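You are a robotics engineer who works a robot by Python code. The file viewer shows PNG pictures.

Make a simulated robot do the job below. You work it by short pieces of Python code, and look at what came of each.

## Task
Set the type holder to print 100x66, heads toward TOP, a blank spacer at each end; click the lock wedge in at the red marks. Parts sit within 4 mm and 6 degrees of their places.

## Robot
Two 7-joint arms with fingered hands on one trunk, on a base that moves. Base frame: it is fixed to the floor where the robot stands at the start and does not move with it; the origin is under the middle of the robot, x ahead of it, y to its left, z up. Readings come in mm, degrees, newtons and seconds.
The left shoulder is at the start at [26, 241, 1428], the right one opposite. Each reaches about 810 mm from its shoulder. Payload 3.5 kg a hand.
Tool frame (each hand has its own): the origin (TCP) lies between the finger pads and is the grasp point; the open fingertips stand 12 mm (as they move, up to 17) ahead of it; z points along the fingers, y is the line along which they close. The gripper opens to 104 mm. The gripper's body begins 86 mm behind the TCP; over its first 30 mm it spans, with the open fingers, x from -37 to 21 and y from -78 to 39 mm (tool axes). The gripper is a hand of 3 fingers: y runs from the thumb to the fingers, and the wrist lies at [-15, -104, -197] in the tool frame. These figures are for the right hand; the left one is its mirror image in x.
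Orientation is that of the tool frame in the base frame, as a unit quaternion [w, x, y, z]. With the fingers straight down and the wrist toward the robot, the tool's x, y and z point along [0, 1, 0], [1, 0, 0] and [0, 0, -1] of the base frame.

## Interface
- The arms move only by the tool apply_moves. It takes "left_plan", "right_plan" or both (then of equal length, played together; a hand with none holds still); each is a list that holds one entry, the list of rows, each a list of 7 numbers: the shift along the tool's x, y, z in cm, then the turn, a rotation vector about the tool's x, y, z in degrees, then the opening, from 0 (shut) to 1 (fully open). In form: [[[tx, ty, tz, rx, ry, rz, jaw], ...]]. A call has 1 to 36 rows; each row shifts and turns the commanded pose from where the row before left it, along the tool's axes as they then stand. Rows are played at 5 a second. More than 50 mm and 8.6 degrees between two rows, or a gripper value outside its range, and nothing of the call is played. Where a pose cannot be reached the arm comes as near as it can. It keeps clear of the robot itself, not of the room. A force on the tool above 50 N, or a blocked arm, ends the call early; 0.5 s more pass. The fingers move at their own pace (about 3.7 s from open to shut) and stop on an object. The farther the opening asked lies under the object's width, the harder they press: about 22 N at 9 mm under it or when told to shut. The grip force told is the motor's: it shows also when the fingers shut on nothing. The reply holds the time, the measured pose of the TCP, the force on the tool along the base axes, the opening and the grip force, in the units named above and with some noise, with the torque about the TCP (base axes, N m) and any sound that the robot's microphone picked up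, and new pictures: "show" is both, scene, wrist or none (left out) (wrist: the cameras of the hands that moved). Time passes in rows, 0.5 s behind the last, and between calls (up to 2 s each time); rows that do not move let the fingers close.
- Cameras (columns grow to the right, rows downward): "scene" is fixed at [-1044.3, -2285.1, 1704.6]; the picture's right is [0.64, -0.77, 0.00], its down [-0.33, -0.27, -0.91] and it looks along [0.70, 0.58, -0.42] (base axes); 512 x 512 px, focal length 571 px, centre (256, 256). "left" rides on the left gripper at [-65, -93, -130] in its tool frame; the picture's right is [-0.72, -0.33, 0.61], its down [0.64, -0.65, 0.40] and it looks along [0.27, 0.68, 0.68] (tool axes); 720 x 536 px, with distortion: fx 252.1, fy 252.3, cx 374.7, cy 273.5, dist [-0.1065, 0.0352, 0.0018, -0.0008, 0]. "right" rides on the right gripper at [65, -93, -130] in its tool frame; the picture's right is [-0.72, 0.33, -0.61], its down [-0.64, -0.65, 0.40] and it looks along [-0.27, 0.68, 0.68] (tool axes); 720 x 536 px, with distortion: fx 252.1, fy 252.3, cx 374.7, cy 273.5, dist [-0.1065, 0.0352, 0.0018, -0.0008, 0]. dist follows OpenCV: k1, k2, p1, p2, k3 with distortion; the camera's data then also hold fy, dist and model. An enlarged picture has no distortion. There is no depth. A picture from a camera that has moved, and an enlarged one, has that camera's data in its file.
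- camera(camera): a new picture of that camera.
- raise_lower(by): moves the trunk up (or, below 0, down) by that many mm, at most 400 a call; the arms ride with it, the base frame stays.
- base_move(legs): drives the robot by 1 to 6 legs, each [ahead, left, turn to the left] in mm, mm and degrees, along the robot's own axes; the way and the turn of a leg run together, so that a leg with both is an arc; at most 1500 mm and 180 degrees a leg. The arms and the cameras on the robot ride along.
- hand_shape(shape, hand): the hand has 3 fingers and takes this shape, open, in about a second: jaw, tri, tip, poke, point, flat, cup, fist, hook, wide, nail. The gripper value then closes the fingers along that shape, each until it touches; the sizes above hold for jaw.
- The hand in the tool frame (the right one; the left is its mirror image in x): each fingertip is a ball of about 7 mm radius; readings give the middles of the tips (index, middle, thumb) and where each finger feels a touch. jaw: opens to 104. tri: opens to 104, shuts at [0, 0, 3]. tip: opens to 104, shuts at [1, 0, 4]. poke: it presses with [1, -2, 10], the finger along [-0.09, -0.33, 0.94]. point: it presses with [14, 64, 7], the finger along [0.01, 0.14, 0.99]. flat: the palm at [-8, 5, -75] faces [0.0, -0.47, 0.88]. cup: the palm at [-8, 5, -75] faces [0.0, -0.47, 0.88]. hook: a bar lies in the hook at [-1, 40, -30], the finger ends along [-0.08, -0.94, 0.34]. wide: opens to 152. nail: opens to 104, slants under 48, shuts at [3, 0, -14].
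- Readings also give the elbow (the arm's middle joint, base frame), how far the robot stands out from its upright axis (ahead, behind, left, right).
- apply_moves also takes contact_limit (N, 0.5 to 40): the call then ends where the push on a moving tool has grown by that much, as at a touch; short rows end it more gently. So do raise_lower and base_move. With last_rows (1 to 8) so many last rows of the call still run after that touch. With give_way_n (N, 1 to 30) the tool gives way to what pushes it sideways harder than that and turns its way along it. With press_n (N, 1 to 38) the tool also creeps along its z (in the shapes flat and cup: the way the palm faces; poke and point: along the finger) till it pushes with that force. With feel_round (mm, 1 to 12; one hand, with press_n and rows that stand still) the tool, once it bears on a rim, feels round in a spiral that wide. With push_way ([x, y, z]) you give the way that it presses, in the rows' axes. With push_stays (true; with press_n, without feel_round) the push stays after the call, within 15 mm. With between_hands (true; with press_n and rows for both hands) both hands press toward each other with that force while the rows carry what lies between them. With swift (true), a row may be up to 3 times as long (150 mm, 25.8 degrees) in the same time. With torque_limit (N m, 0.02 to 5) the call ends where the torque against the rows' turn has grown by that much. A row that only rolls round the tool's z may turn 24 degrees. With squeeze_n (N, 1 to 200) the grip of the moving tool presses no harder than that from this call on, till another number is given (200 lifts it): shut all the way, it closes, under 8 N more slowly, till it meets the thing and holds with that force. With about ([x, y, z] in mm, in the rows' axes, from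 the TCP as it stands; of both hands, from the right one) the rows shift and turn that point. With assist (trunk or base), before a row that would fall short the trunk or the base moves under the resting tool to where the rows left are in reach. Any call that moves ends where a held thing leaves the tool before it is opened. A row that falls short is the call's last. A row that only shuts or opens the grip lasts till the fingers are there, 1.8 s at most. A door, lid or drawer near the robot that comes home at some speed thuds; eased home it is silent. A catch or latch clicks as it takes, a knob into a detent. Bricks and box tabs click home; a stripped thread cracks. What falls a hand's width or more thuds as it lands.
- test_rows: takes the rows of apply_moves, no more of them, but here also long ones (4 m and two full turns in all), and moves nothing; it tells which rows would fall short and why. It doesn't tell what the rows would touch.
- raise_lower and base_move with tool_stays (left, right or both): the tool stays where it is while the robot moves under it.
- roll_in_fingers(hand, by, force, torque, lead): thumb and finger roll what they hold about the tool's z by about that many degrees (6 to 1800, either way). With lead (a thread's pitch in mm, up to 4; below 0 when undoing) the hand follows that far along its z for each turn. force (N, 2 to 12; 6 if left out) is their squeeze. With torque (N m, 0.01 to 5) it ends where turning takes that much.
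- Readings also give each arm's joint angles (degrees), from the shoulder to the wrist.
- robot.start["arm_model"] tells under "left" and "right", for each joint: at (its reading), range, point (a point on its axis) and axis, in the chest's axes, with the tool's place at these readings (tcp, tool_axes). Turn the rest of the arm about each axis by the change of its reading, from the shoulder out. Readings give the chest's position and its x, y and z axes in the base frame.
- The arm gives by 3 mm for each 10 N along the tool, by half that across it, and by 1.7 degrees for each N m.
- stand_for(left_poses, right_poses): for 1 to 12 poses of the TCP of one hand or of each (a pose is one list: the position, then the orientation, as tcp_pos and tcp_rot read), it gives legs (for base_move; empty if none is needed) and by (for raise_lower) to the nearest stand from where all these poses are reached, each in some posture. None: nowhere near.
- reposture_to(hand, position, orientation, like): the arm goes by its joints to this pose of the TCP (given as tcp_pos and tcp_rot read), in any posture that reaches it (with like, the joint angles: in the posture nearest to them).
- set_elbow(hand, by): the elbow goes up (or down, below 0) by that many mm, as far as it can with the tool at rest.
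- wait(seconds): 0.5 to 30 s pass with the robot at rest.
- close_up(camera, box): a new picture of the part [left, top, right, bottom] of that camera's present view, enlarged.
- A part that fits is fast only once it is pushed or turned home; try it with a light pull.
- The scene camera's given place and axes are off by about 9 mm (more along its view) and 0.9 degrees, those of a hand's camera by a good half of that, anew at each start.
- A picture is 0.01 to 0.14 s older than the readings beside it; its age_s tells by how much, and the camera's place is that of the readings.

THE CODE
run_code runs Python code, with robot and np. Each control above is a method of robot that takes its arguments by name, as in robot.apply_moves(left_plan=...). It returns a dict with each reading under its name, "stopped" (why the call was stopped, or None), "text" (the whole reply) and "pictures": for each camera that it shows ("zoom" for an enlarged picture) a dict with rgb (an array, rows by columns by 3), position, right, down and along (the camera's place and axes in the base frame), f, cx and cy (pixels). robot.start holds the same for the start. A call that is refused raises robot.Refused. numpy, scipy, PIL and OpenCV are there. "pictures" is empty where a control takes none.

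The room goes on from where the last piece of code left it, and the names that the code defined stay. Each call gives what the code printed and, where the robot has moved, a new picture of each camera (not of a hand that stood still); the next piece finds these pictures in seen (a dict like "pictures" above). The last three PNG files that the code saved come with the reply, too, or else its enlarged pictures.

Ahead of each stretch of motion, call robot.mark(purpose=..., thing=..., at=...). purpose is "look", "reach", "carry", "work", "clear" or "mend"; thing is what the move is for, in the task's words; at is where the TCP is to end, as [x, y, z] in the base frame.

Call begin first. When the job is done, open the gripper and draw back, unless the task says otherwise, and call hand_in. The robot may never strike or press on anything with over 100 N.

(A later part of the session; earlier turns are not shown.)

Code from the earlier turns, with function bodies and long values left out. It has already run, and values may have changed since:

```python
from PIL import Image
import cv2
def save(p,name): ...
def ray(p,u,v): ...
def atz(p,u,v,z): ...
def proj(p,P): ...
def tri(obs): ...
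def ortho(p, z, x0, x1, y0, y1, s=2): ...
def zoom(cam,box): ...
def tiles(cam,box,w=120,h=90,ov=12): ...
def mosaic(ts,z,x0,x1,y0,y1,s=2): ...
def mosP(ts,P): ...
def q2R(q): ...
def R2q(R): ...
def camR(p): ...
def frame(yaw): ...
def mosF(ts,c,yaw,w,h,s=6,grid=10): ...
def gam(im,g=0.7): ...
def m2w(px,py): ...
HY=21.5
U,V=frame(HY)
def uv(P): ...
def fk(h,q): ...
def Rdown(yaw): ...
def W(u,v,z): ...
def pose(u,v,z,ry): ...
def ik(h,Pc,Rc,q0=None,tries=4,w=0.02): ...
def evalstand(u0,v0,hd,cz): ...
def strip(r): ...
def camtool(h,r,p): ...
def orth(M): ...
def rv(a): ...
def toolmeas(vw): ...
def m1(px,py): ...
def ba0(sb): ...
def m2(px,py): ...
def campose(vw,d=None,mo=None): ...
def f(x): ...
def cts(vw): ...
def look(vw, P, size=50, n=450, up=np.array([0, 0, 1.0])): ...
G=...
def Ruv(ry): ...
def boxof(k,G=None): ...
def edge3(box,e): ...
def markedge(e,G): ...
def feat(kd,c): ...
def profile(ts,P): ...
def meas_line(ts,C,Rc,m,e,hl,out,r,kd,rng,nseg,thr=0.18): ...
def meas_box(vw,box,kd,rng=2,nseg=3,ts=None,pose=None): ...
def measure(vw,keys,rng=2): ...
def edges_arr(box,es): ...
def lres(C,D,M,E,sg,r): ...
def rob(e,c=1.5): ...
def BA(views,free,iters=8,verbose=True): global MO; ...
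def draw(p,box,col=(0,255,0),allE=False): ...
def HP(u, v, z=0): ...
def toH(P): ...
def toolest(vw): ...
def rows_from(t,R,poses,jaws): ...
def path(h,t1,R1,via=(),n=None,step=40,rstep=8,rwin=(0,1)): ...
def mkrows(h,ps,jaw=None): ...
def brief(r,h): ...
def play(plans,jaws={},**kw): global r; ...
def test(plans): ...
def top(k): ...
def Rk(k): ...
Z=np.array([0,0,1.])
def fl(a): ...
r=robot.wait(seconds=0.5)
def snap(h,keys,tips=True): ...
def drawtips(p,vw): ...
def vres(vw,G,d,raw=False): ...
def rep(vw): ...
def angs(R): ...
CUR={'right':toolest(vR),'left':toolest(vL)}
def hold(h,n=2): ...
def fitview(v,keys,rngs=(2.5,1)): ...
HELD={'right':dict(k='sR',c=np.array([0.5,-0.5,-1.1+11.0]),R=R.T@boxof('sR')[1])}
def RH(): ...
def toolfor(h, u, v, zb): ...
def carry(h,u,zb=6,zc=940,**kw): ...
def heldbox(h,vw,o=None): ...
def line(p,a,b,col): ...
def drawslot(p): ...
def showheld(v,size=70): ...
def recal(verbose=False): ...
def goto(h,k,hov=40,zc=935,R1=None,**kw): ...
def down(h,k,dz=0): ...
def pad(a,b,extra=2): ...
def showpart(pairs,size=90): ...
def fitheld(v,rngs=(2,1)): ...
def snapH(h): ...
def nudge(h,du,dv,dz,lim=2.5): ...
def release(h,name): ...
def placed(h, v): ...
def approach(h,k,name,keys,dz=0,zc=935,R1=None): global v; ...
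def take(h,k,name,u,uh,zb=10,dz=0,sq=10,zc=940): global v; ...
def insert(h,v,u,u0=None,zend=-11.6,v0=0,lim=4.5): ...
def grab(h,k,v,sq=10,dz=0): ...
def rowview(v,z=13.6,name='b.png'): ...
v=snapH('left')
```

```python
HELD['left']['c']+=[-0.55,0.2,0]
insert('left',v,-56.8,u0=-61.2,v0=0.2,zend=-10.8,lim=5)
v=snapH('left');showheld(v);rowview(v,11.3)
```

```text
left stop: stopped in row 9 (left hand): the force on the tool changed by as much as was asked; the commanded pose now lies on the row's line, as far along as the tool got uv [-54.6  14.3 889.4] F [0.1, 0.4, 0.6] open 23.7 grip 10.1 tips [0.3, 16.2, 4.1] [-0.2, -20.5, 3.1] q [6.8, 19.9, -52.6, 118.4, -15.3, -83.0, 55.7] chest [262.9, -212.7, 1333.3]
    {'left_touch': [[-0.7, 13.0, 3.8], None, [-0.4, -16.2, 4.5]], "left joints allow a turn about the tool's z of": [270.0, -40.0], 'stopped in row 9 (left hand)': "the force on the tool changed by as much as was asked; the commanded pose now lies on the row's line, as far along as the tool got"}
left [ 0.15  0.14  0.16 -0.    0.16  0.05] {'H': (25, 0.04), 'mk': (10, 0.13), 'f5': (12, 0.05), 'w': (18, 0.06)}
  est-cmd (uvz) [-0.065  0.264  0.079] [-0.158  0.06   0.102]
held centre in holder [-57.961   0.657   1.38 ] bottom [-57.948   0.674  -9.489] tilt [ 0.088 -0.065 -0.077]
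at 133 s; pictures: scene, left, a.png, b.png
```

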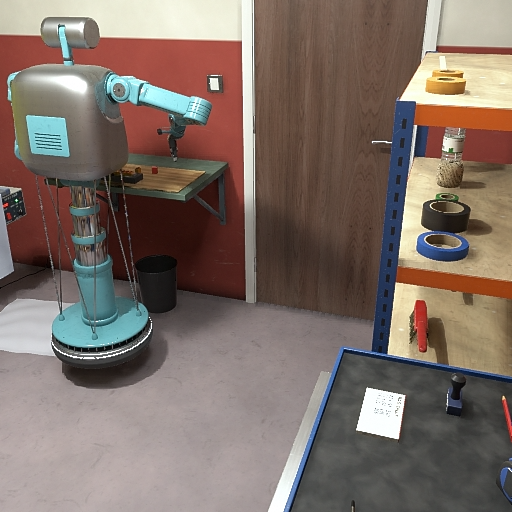

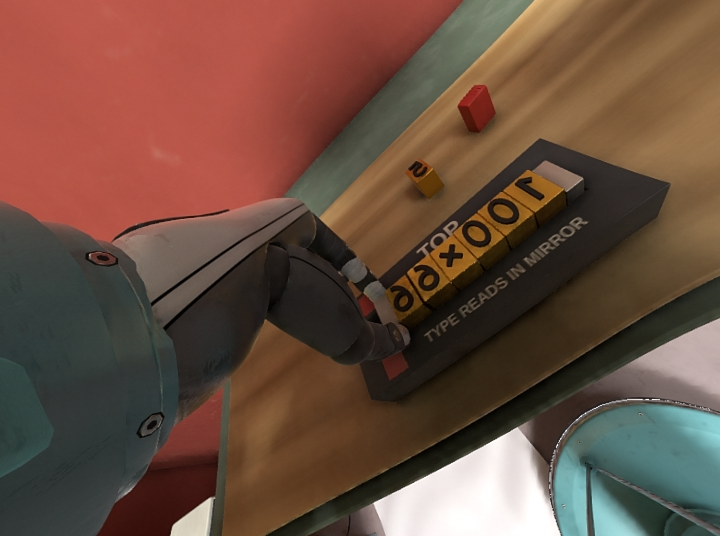

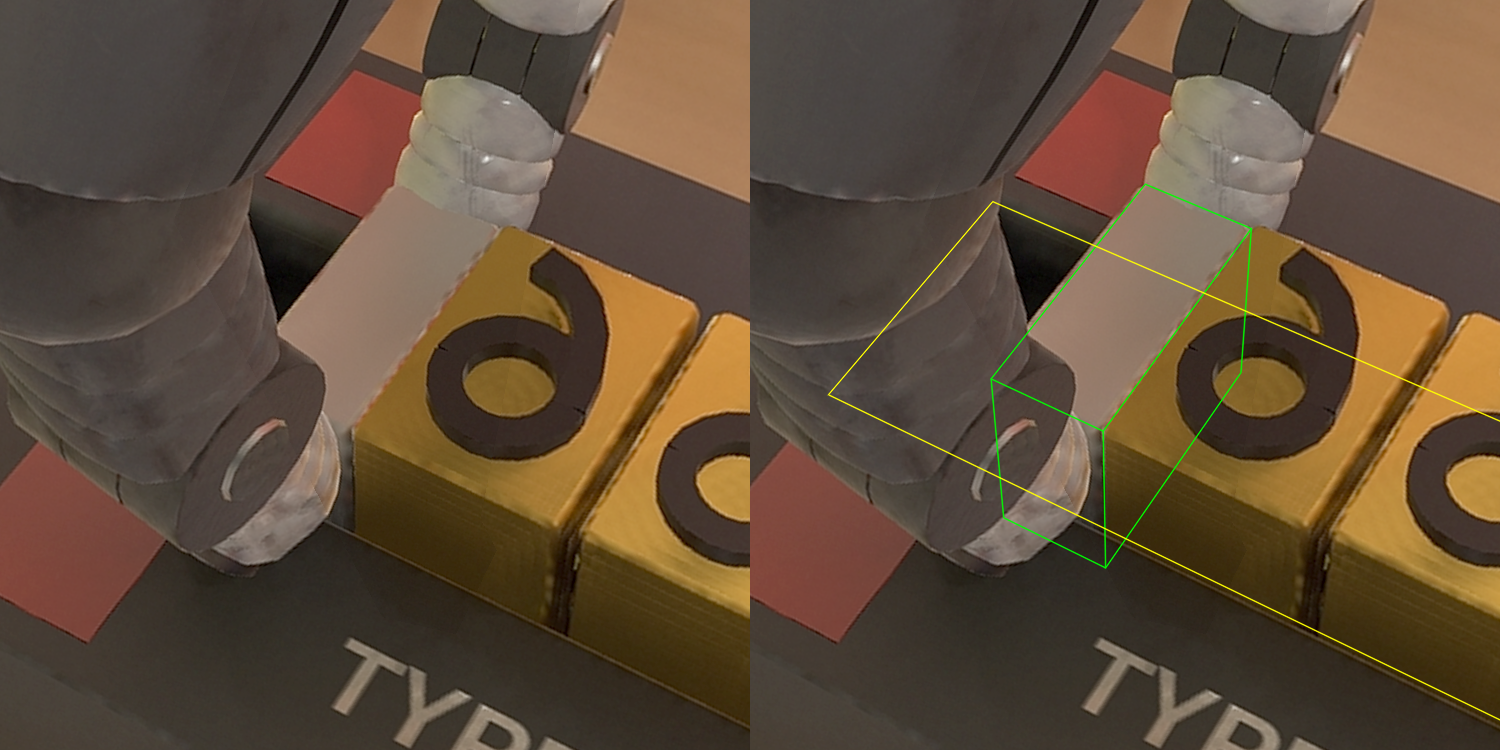

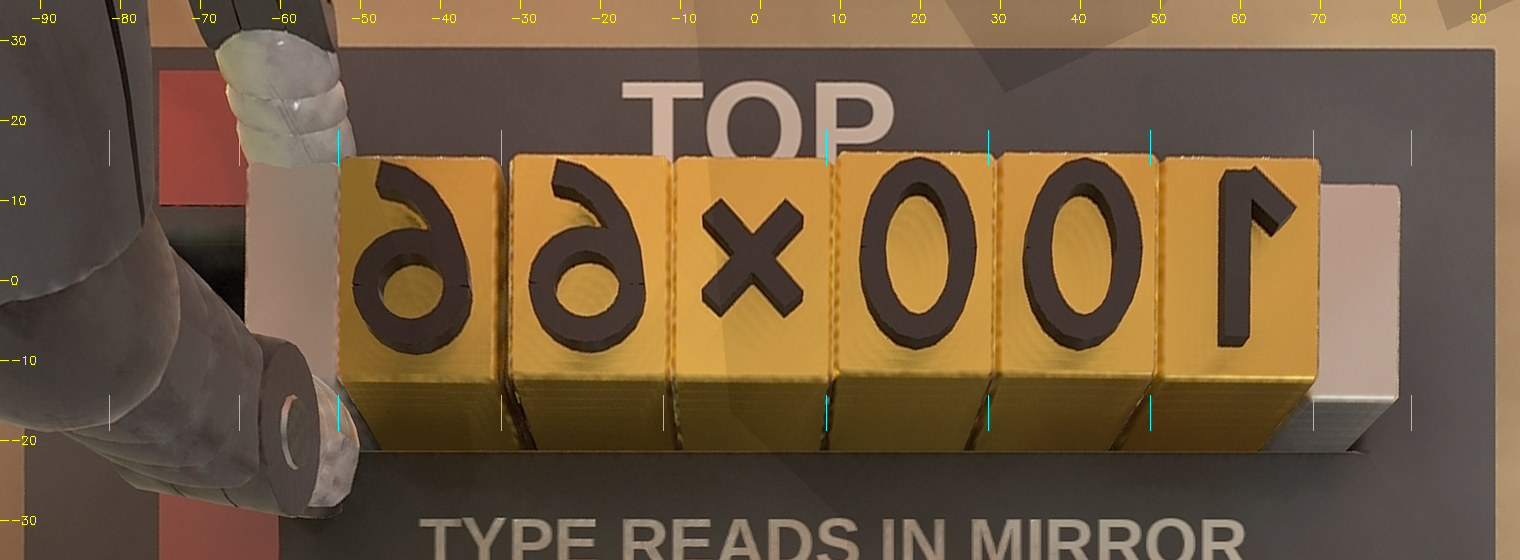

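```python
release('left','blank spacer')
v=snapH('left');placed('left',v);Image.open('a.png').save('c.png');rowview(v,9.8)
ps=goto('left','w',30,945);test({'left':ps+[(top('w')-6*Z,Rk('w'))]})
```

```text
left stop: None uv [-54.5  14.3 889.3] F [0.12, -0.13, 0.47] open 44.9 grip 0.0 tips [0.5, 29.6, 4.2] [0.0, -30.6, 3.0] q [6.8, 19.9, -52.6, 118.4, -15.3, -83.0, 55.7] chest [263.0, -212.7, 1333.3]
    {"left joints allow a turn about the tool's z of": [270.0, -40.0]}
left [ 0.16  0.19  0.11 -0.    0.13  0.05] {'H': (26, 0.05), 'mk': (9, 0.21), 'f5': (12, 0.06), 'w': (18, 0.06)}
  est-cmd (uvz) [-0.012  0.263 -0.072] [-0.13   0.047  0.099]
few edges
sL@ in holder [-57.894   0.656  -1.131] 0.0 2
every row is in reach
left fingertips at the last pose, as now bent (base frame): [[734.0, -161.0, 874.0], [723.0, -129.0, 926.0], [702.0, -112.0, 875.0]]
at 134 s; pictures: scene, left, a.png, c.png, b.png
```

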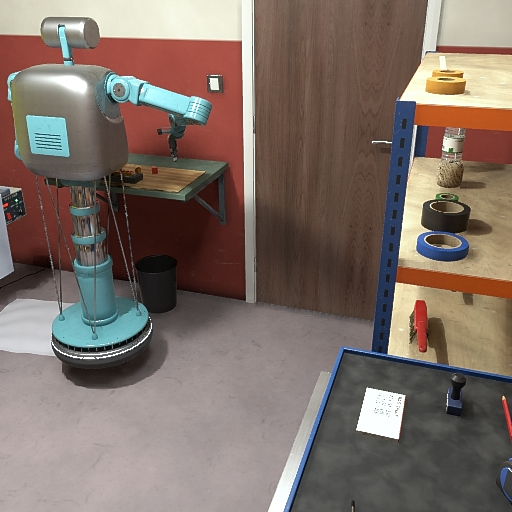

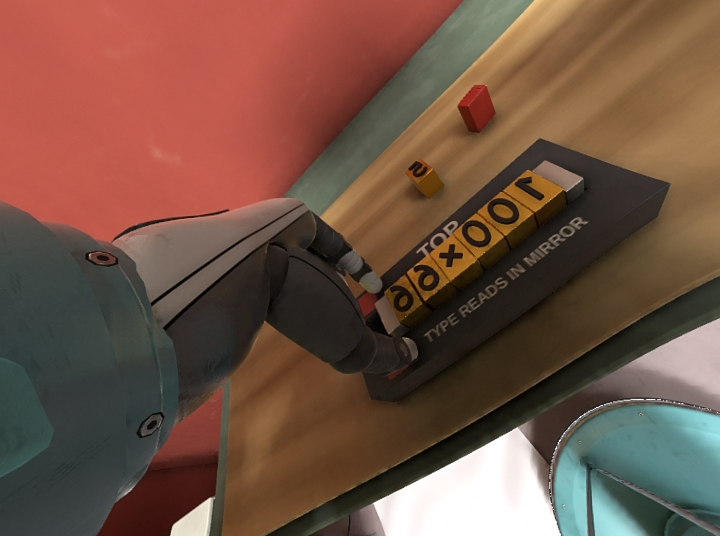

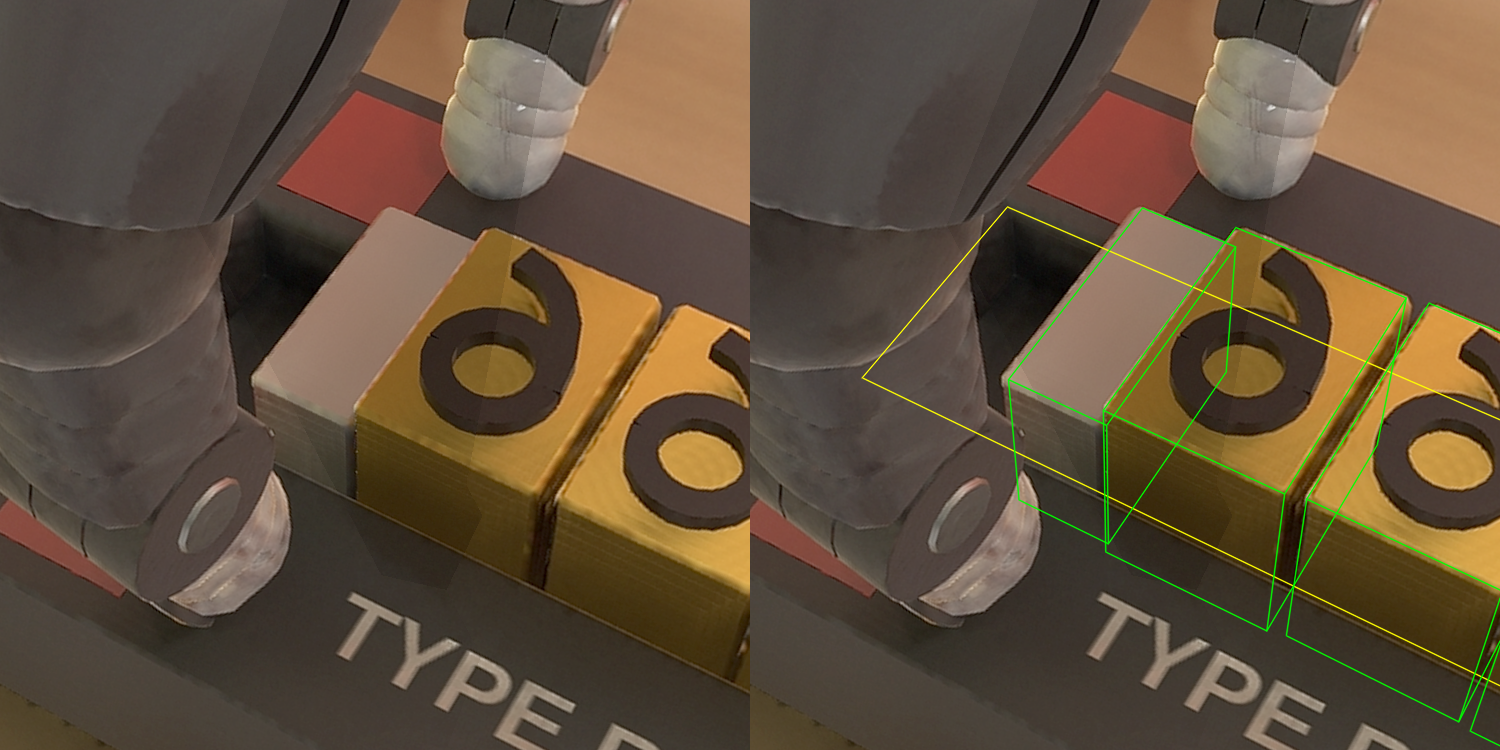

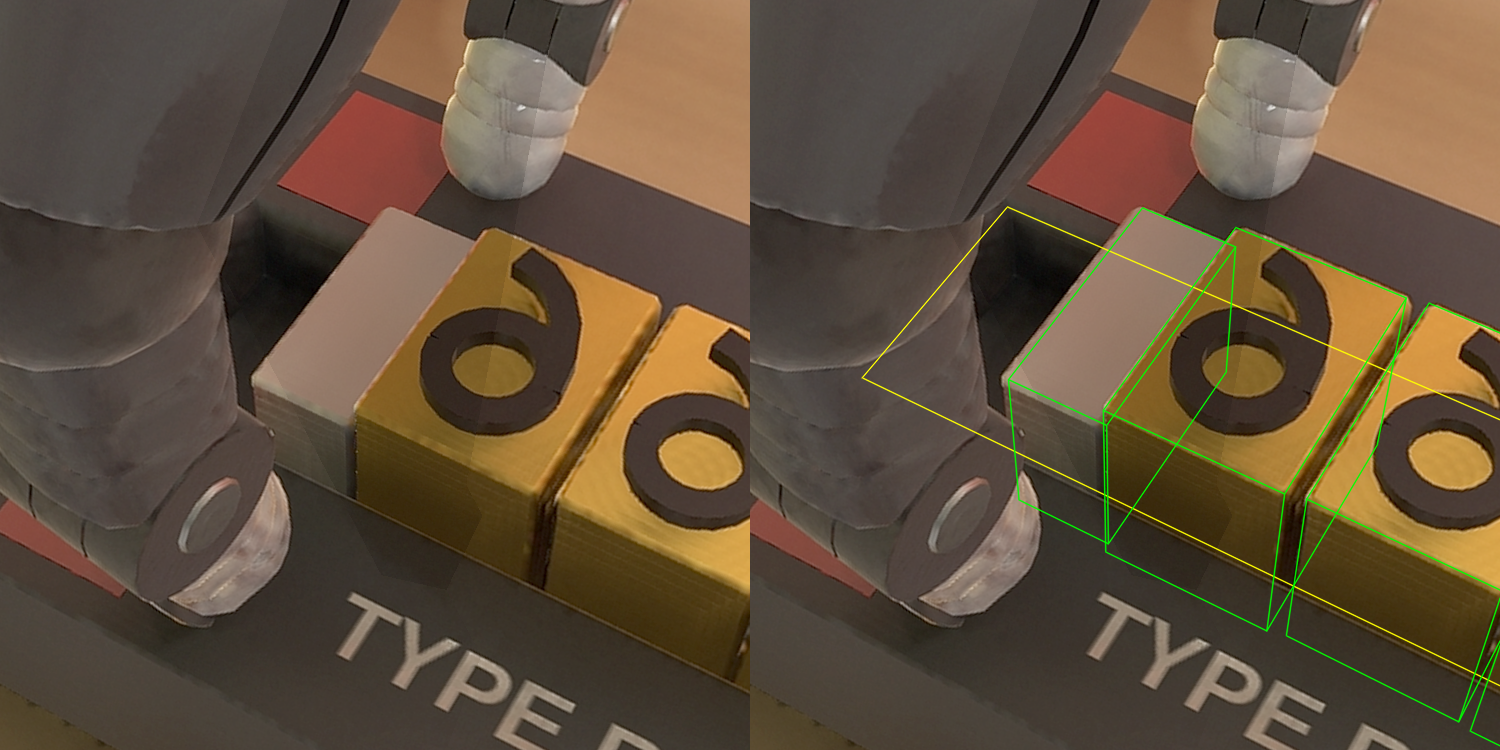

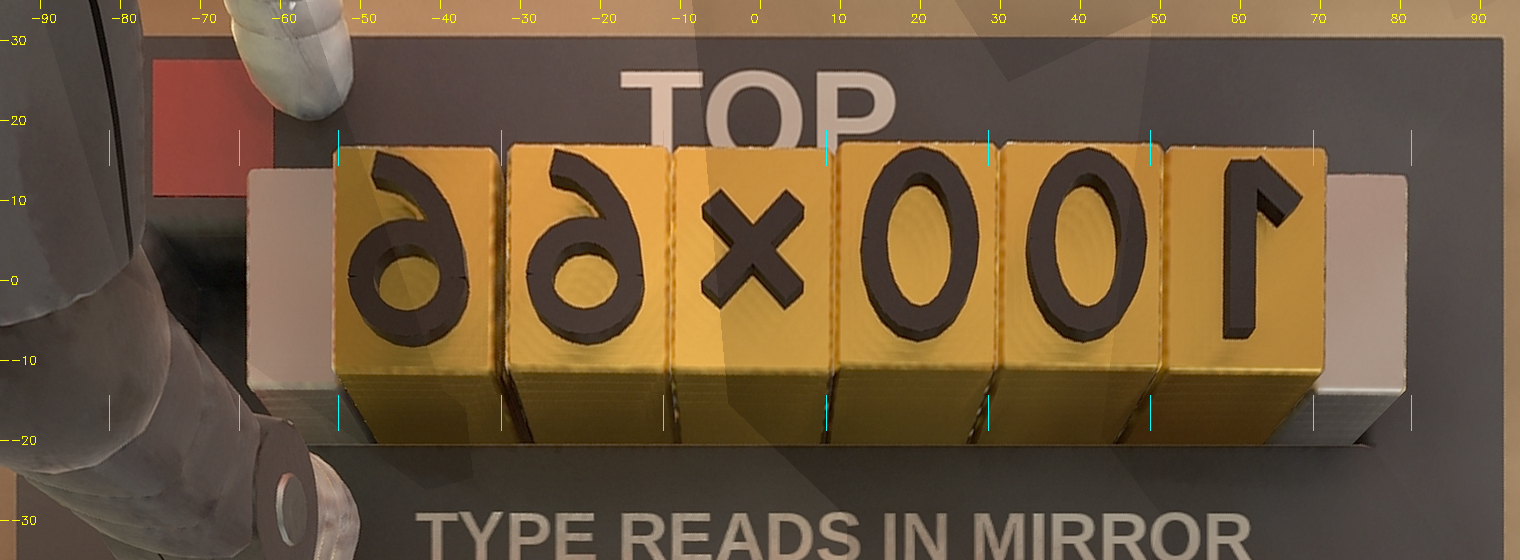

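```python
approach('left','w','lock wedge',['w','H','f5'],dz=-3,zc=945)
```

```text
left stop: None uv [117.1 148.1 915.1] F [1.1, 0.8, -0.2] open 44.8 grip 0.0 tips [0.5, 29.6, 4.2] [0.0, -30.6, 3.0] q [49.5, -1.7, -58.9, 59.3, 58.5, -57.7, -36.0] chest [263.1, -212.8, 1333.2]
    {"left joints allow a turn about the tool's z of": [30.0, -70.0]}
left [-0.21  0.16  0.43 -0.07  0.07  0.34] {'w': (18, 0.04), 'H': (8, 0.06), 'f5': (12, 0.13)}
  est-cmd (uvz) [-0.294  0.808  1.121] [ 0.103 -0.161  0.21 ]
left stop: None uv [120.1 148.5 878.5] F [0.2, 0.0, 0.2] open 44.8 grip 0.0 tips [0.5, 29.6, 4.2] [0.0, -30.6, 3.0] q [53.0, -2.1, -71.2, 51.0, 69.6, -47.3, -38.5] chest [263.0, -212.6, 1333.3]
    {"left joints allow a turn about the tool's z of": [20.0, -80.0]}
left [-1.4   0.96  0.11 -0.02  0.   -0.06] {'w': (16, 0.04), 'H': (7, 0.01), 'f5': (18, 0.12)}
  est-cmd (uvz) [ 0.245 -0.992 -1.015] [ 0.125 -0.094 -0.056]
w top in tool [ 0.731 -1.23  -6.216] [ 0.117 -0.103 -0.056]
at 139 s; pictures: scene, left, a.png
```

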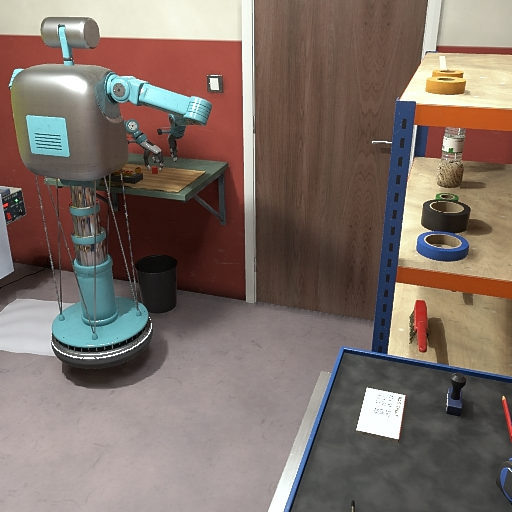

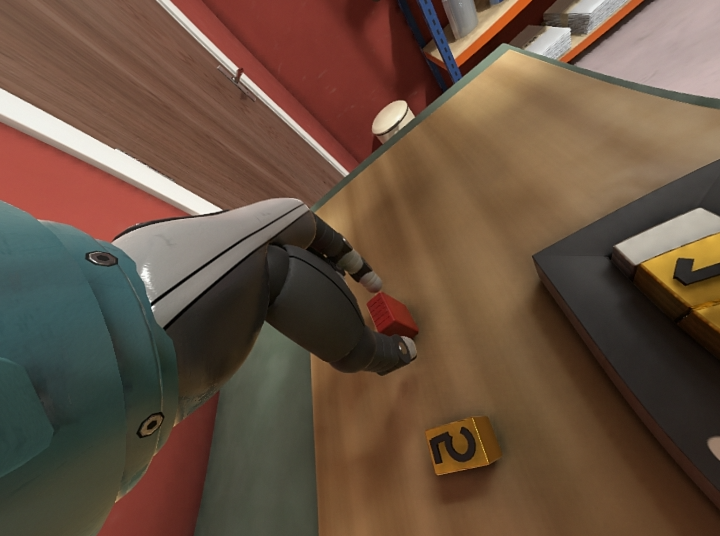

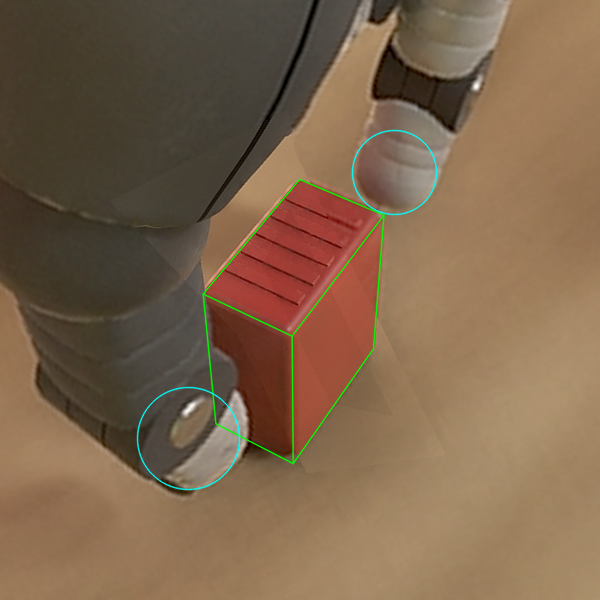

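```python
take('left','w','lock wedge',-73.2,-74.5,zb=13,dz=-3,sq=20,zc=950)
```

```text
left stop: None uv [120.  148.6 878.6] F [-0.04, -0.06, 0.03] open 21.8 grip 19.5 tips [0.3, 16.9, 3.4] [-0.8, -19.9, 2.1] q [53.0, -2.1, -71.2, 51.0, 69.5, -47.4, -38.5] chest [263.0, -212.7, 1333.4]
    {'left_touch': [[-0.1, 13.1, 4.5], None, [0.6, -14.6, 1.1]], "left joints allow a turn about the tool's z of": [20.0, -80.0]}
grabbed True [0. 0. 0.] [ 0.701 -1.2   10.473]
left stop: None uv [-69.8  14.7 920.5] F [0.24, 0.05, -0.41] open 21.2 grip 19.7 tips [0.2, 15.7, 4.6] [-0.8, -19.9, 2.1] q [25.6, 30.9, -69.9, 125.1, -3.7, -91.8, 72.4] chest [263.0, -212.7, 1333.2]
    {'left_touch': [[-0.2, 12.9, 4.5], None, [0.3, -15.0, 1.7]], "left joints allow a turn about the tool's z of": [270.0, -50.0]}
left [-0.73  0.08  0.43 -0.09 -0.06  0.  ] {'H': (27, 0.06), 'mk': (13, 0.08), 'f5': (15, 0.04)}
  est-cmd (uvz) [-1.081 -0.306  1.341] [0.089 0.318 0.06 ]
held change [-0.25 -0.45  0.02  1.01 -2.22 -1.5 ] 17 0.03
held centre in holder [-75.156  -0.845  31.009] bottom [-74.598  -1.104  14.332] tilt [-0.913 -1.902  1.563]
at 144 s; pictures: scene, left, a.png
```

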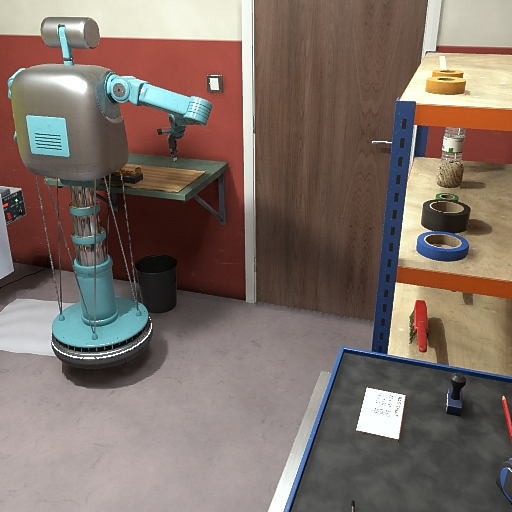

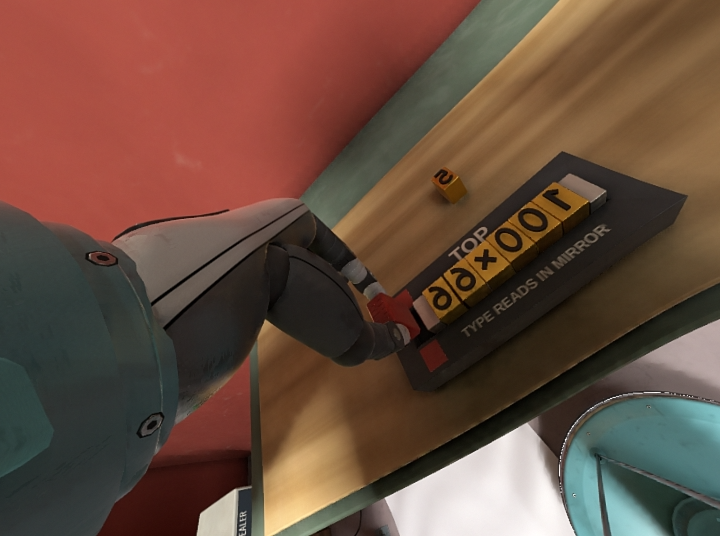

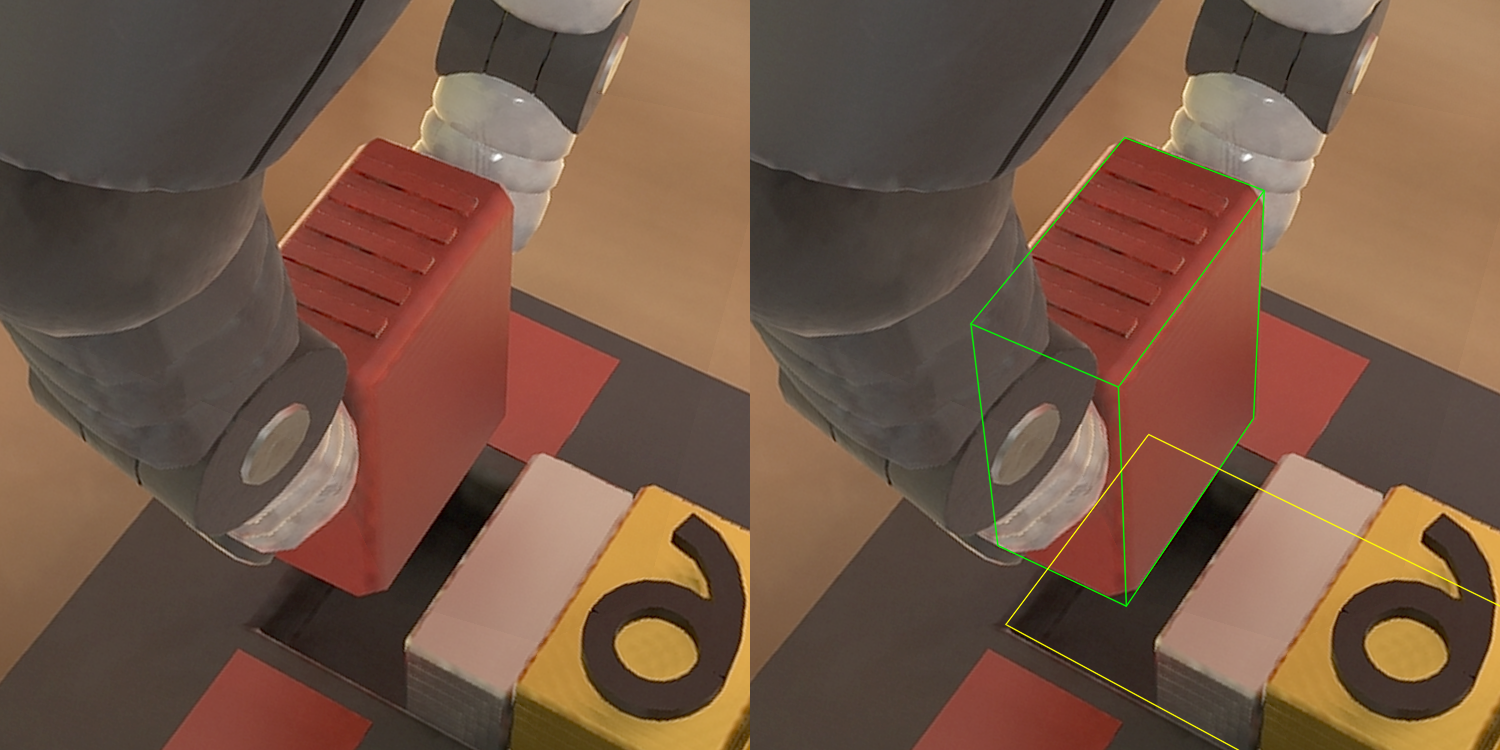

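```python
CUR['left']=toolest(v)
ps=[toolfor('left',a,0.0,z) for a,z in((-73.6,12.5),(-73.3,9),(-72.8,5),(-72.5,2),(-72.5,-0.5),(-72.5,-3),(-72.7,-6),(-72.9,-9),(-72.9,-11))]
play({'left':ps+[ps[-1]]*2},contact_limit=5);print(r['text'])
v=snapH('left');fitheld(v);showheld(v)
```

```text
left stop: None uv [-67.1  15.6 895.8] F [-0.59, -0.09, 0.41] open 21.7 grip 20.0 tips [0.2, 15.7, 4.6] [0.5, -21.2, 2.1] q [24.7, 29.9, -72.1, 120.2, -6.8, -87.8, 72.0] chest [262.9, -212.7, 1333.2]
    {'left_touch': [[-0.5, 11.5, 2.2], None, [-0.3, -16.6, 1.4]], "left joints allow a turn about the tool's z of": [270.0, -60.0]}
clock: 146.6
left_tcp_pos: [526.9, -13.9, 895.8]
left_tcp_rot: [-0.011, 0.576, 0.818, 0.017]
left_wrist_force: [-0.1, -0.3, -0.1]
left_mean force: [-0.59, -0.09, 0.41]
left_moment: [-0.04, 0.01, 0.01]
left_opening: 21.7
left_gripper_force: 20.0
left_shape: tip
left_fingertips: [[0.2, 15.7, 4.6], [8.4, -1.9, -58.8], [0.5, -21.2, 2.1]]
left_touch: [[-0.5, 11.5, 2.2], -, [-0.3, -16.6, 1.4]]
left_joint angles: [24.7, 29.9, -72.1, 120.2, -6.8, -87.8, 72.0]
left_elbow: [251.3, 176.0, 1079.7]
right_tcp_pos: [655.5, -357.6, 985.4]
right_tcp_rot: [0.001, 0.29, 0.957, 0.001]
right_wrist_force: [0.9, -0.2, 1.1]
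right_mean force: [-0.15, 0.07, -0.2]
right_moment: [-0.03, 0.01, 0.01]
right_opening: 43.1
right_gripper_force: 0.0
right_shape: tip
right_fingertips: [[-0.3, 28.7, 4.0], [-9.4, -4.4, -46.7], [0.5, -29.6, 2.5]]
right_joint angles: [-2.4, 78.9, -25.0, 132.8, 48.1, -40.9, 20.3]
right_elbow: [496.9, -696.3, 1259.8]
left joints allow a turn about the tool's z of: [270.0, -60.0]
trunk travel left (down, up): [-428.0, 326.0]
robot x, y, heading: [247.9, -220.1, 21.3]
stands out: [378.0, 240.0, 433.0, 606.0]
chest position: [262.9, -212.7, 1333.2]
chest axes: [[0.9296, 0.3655, -0.0481], [-0.3659, 0.9306, 0.0], [0.0447, 0.0176, 0.9988]]
left [-0.66  0.08 -0.4   0.   -0.02 -0.05] {'H': (26, 0.06), 'mk': (10, 0.03), 'f5': (13, 0.11)}
  est-cmd (uvz) [0.918 0.438 0.422] [-0.215 -0.165 -0.239]
held change [ 0.55 -0.35  0.04  0.49  2.98  1.13] 10 0.03
held centre in holder [-72.829   0.029   6.114] bottom [-73.661  -0.153 -10.554] tilt [-0.658  2.851 -1.301]
at 147 s; pictures: scene, left, a.png
```

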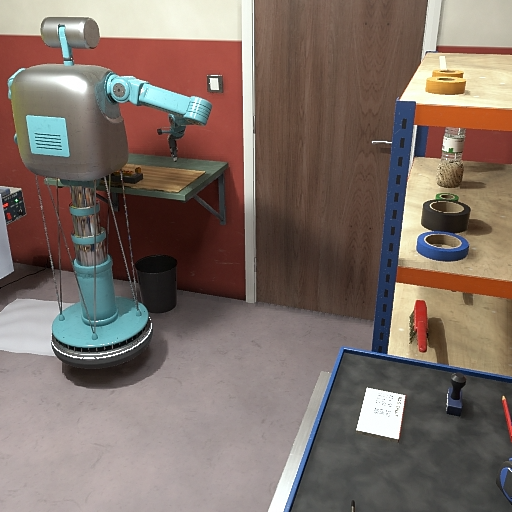

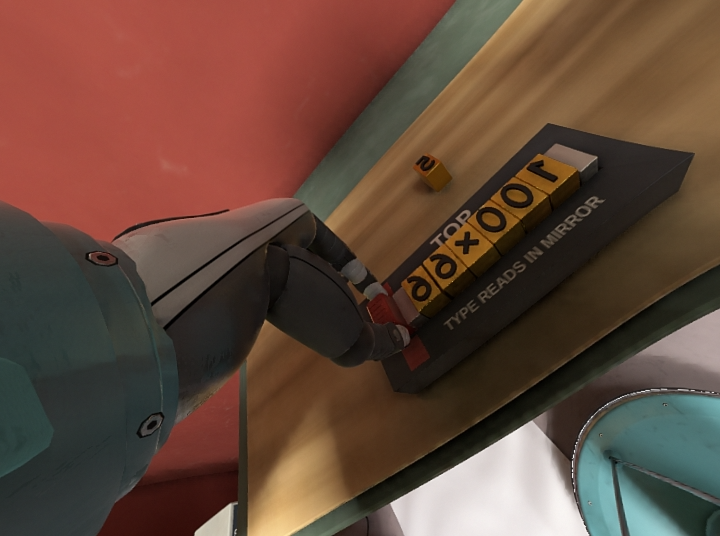

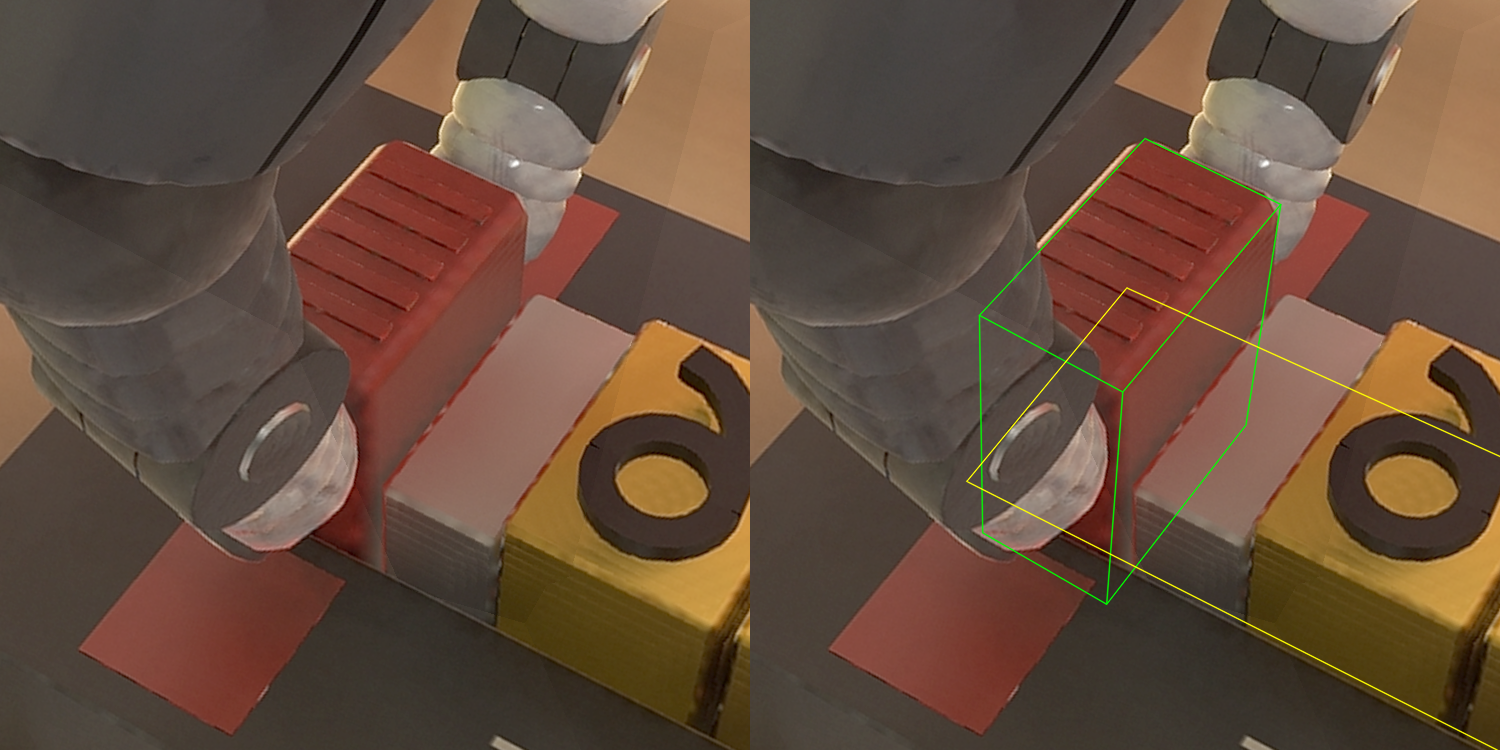

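```python
HELD['left']['R']=rv([-0.4,-2.4,-0.6])@HELD['left']['R'];HELD['left']['c']+=[-0.6,0,0]
CUR['left']=toolest(v);T0,R0_=CUR['left']
robot.mark(purpose='work',thing='lock wedge',at=fl(T0-2*Z))
ps=[(T0-d*Z-0.3*U,R0_) for d in(1,2,3,4,5,6,7,8,8,8)]
play({'left':ps},contact_limit=20);print(r['text'])
v=snapH('left');showheld(v)
```

```text
left stop: None uv [-66.5  15.4 891.6] F [-3.72, 0.59, 14.01] open 23.3 grip 19.2 tips [0.6, 14.7, 3.3] [1.1, -21.2, 2.1] q [24.4, 29.9, -72.0, 119.6, -7.1, -87.1, 72.1] chest [260.7, -213.0, 1334.4]
    {'left_touch': [[0.0, 11.4, 2.7], None, [0.6, -15.7, 1.8]], "left joints allow a turn about the tool's z of": [270.0, -60.0], 'heard': 'snap'}
clock: 148.8
left_tcp_pos: [527.0, -14.5, 891.6]
left_tcp_rot: [-0.008, 0.576, 0.817, 0.018]
left_wrist_force: [-3.9, 1.0, 13.5]
left_mean force: [-3.72, 0.59, 14.01]
left_moment: [-0.01, 0.12, 0.08]
left_opening: 23.3
left_gripper_force: 19.2
left_shape: tip
left_fingertips: [[0.6, 14.7, 3.3], [8.4, -1.9, -58.8], [1.1, -21.2, 2.1]]
left_touch: [[0.0, 11.4, 2.7], -, [0.6, -15.7, 1.8]]
left_joint angles: [24.4, 29.9, -72.0, 119.6, -7.1, -87.1, 72.1]
left_elbow: [248.4, 173.1, 1081.6]
right_tcp_pos: [657.0, -358.9, 985.4]
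right_tcp_rot: [0.001, 0.29, 0.957, 0.002]
right_wrist_force: [0.1, 0.4, -0.2]
right_mean force: [0.16, 0.19, 0.34]
right_moment: [-0.02, -0.02, 0.0]
right_opening: 43.1
right_gripper_force: 0.1
right_shape: tip
right_fingertips: [[-0.3, 28.7, 4.0], [-9.4, -4.4, -46.7], [0.5, -29.6, 2.5]]
right_joint angles: [-2.5, 78.9, -25.0, 132.8, 48.1, -40.9, 20.3]
right_elbow: [496.9, -696.3, 1259.8]
left joints allow a turn about the tool's z of: [270.0, -60.0]
trunk travel left (down, up): [-428.0, 326.0]
robot x, y, heading: [247.9, -220.1, 21.3]
stands out: [379.0, 240.0, 433.0, 606.0]
chest position: [260.7, -213.0, 1334.4]
chest axes: [[0.9296, 0.3655, -0.0473], [-0.3659, 0.9306, -0.0001], [0.044, 0.0174, 0.9989]]
heard: snap
left [-0.79  0.09  0.74 -0.02  0.03 -0.03] {'H': (26, 0.1), 'mk': (9, 0.06), 'f5': (15, 0.09)}
  est-cmd (uvz) [0.049 0.483 5.33 ] [ 0.235 -0.192  0.061]
held centre in holder [-72.444   0.536   3.409] bottom [-72.514   0.518 -13.279] tilt [-0.062  0.241 -0.697]
at 149 s; pictures: scene, a.png
```

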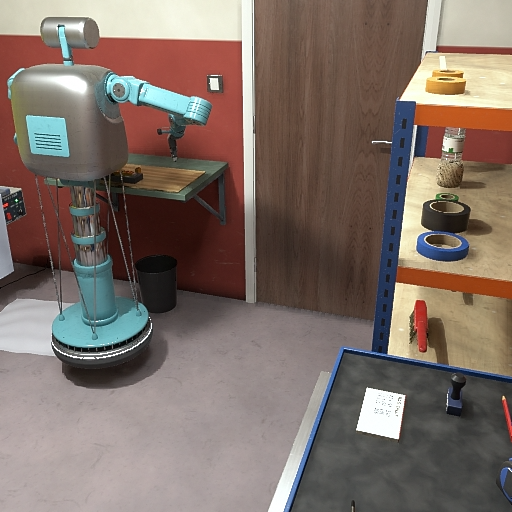

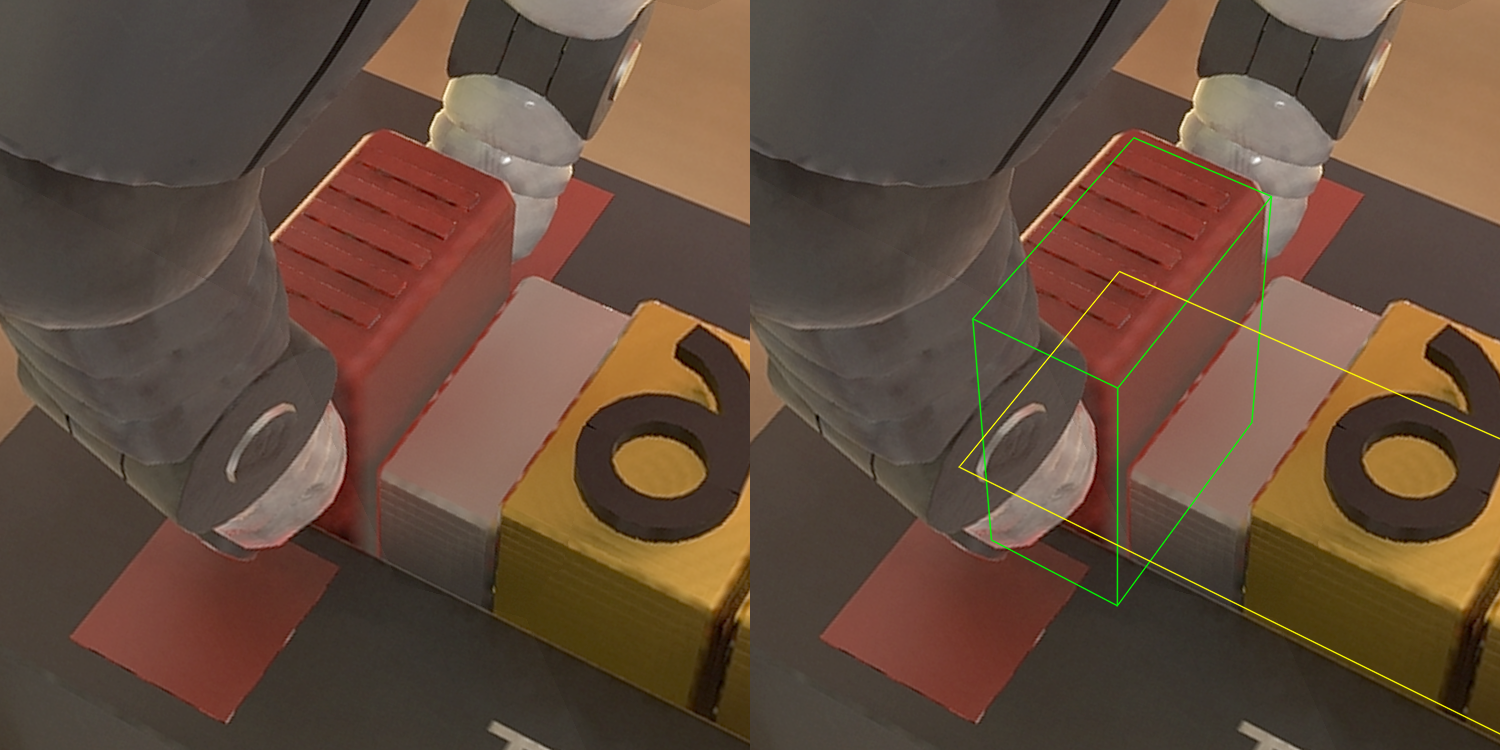

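```python
robot.mark(purpose='work',thing='lock wedge',at=fl(T0))
ps=[(T0-d*Z-0.3*U,R0_) for d in(6,4,2.5,1.5,0.7,0,0,0,0)]
play({'left':ps})
v=snapH('left');showheld(v)
```

```text
left stop: None uv [-67.1  16.1 893.4] F [0.23, -0.14, -2.52] open 23.3 grip 20.3 tips [0.2, 15.6, 3.1] [-0.2, -21.7, 2.1] q [24.4, 29.9, -71.8, 120.1, -7.0, -87.5, 71.8] chest [263.0, -213.3, 1334.3]
    {'left_touch': [[0.5, 11.8, 3.3], None, [-0.4, -16.2, 1.4]], "left joints allow a turn about the tool's z of": [270.0, -60.0]}
left [-0.29  0.4   0.49 -0.03 -0.05  0.04] {'H': (26, 0.07), 'mk': (10, 0.04), 'f5': (14, 0.09)}
  est-cmd (uvz) [-0.307  0.275 -1.364] [ 0.017 -0.052  0.016]
held centre in holder [-72.828   0.287   4.725] bottom [-72.938   0.206 -11.963] tilt [-0.281  0.378 -0.742]
at 151 s; pictures: scene, a.png
```

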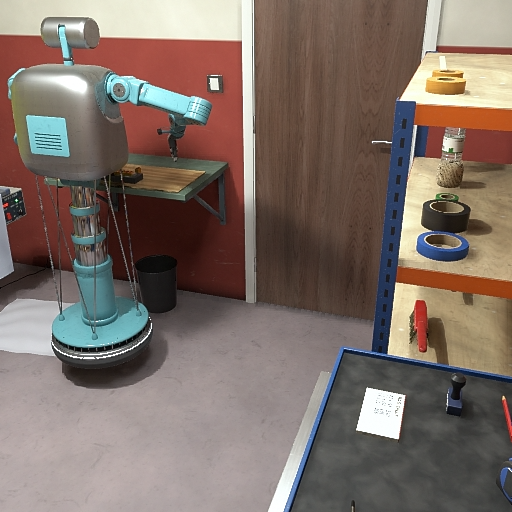

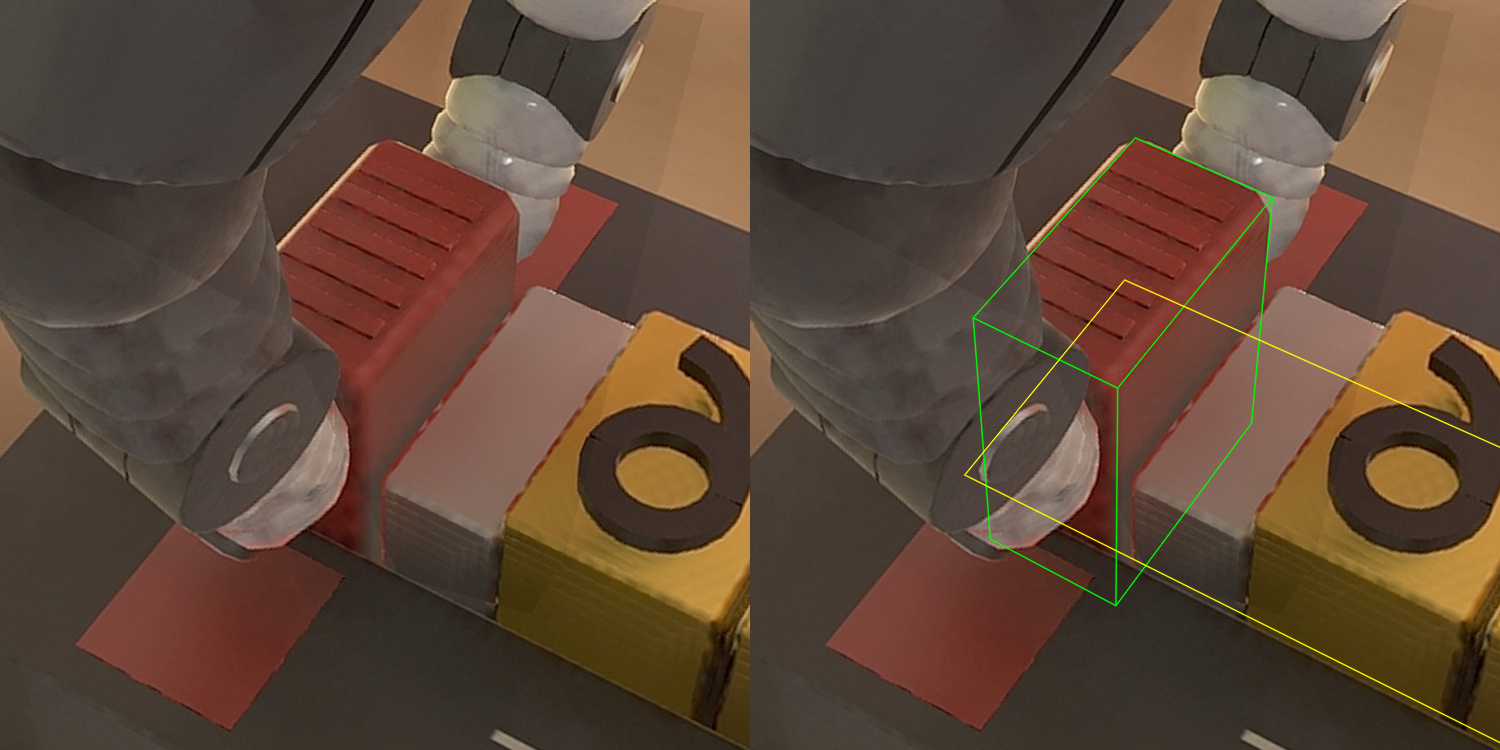

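```python
park=W(-170,50,990)
robot.mark(purpose='clear',thing='lock wedge',at=fl(park))
play({'left':hold('left',2)},{'left':0.45})
if r['left_opening']>38:
    t0=CUR['left'][0]
    ps=path('left',park,Rdown(HY-15),via=[t0+15*Z,t0+50*Z],step=30,rwin=(0.25,1))
    play({'left':ps+[ps[-1]]*2})
v=snap('left',['H','f5','f4']);fitview(v,['H','mk','f5','f4'],(3,1))
vr=snap('right',['H','f5','f4']);fitview(vr,['H','mk','f5','f4'],(3,1))
rowview(v,13.6,'b.png')
G['w@']=np.array([*uv(HP(-73,0))[:2],0.])
for k,u in dict(sR=75.1,one=58.9,A=39.0,B=19.1,x=-1.1,R6=-21.0,L6=-42.3,sL=-58.1).items(): G[k+'@']=np.array([*uv(HP(u,0))[:2],0.])
ims=[]
for vw in(v,vr):
    p=look(vw,HP(0,0,5),190,800)
    for kk in G:
        if '@' in kk:
            c,R,hd,_=boxof(kk);cs=[c+R@(hd*[a,b,1]) for a,b in((-1,-1),(1,-1),(1,1),(-1,1))]
            for i in range(4): line(p,cs[i],cs[(i+1)%4],(0,255,0))
    ims.append(p['rgb'])
Image.fromarray(np.hstack(ims)).save('a.png')
```

```text
left stop: None uv [-68.1  15.1 895. ] F [-0.11, -0.11, -0.79] open 47.2 grip 0.1 tips [0.3, 29.6, 3.6] [1.0, -31.5, 2.9] q [24.4, 29.9, -71.8, 120.2, -6.9, -87.6, 71.8] chest [262.9, -213.4, 1334.3]
    {"left joints allow a turn about the tool's z of": [270.0, -60.0]}
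left stop: None uv [-170.9   51.5  991.5] F [-0.03, -0.21, 0.14] open 47.5 grip 0.0 tips [0.3, 29.6, 3.6] [1.0, -31.5, 2.9] q [32.1, 57.0, -57.0, 134.7, 24.4, -72.2, 55.1] chest [263.0, -213.4, 1334.0]
    {"left joints allow a turn about the tool's z of": [240.0, -50.0]}
left [-0.95 -0.7  -0.52 -0.08 -0.19 -0.02] {'H': (15, 0.02), 'mk': (14, 0.09), 'f5': (18, 0.07), 'f4': (18, 0.07)}
  est-cmd (uvz) [-1.143 -0.014  0.236] [ 0.403 -0.219 -0.004]
right [-0.39 -0.65  0.41 -0.01 -0.05 -0.11] {'H': (27, 0.09), 'mk': (14, 0.18), 'f5': (15, 0.05), 'f4': (16, 0.11)}
  est-cmd (uvz) [-0.099 -0.65   0.725] [ 0.204 -0.085 -0.305]
at 154 s; pictures: scene, left, b.png, a.png
```

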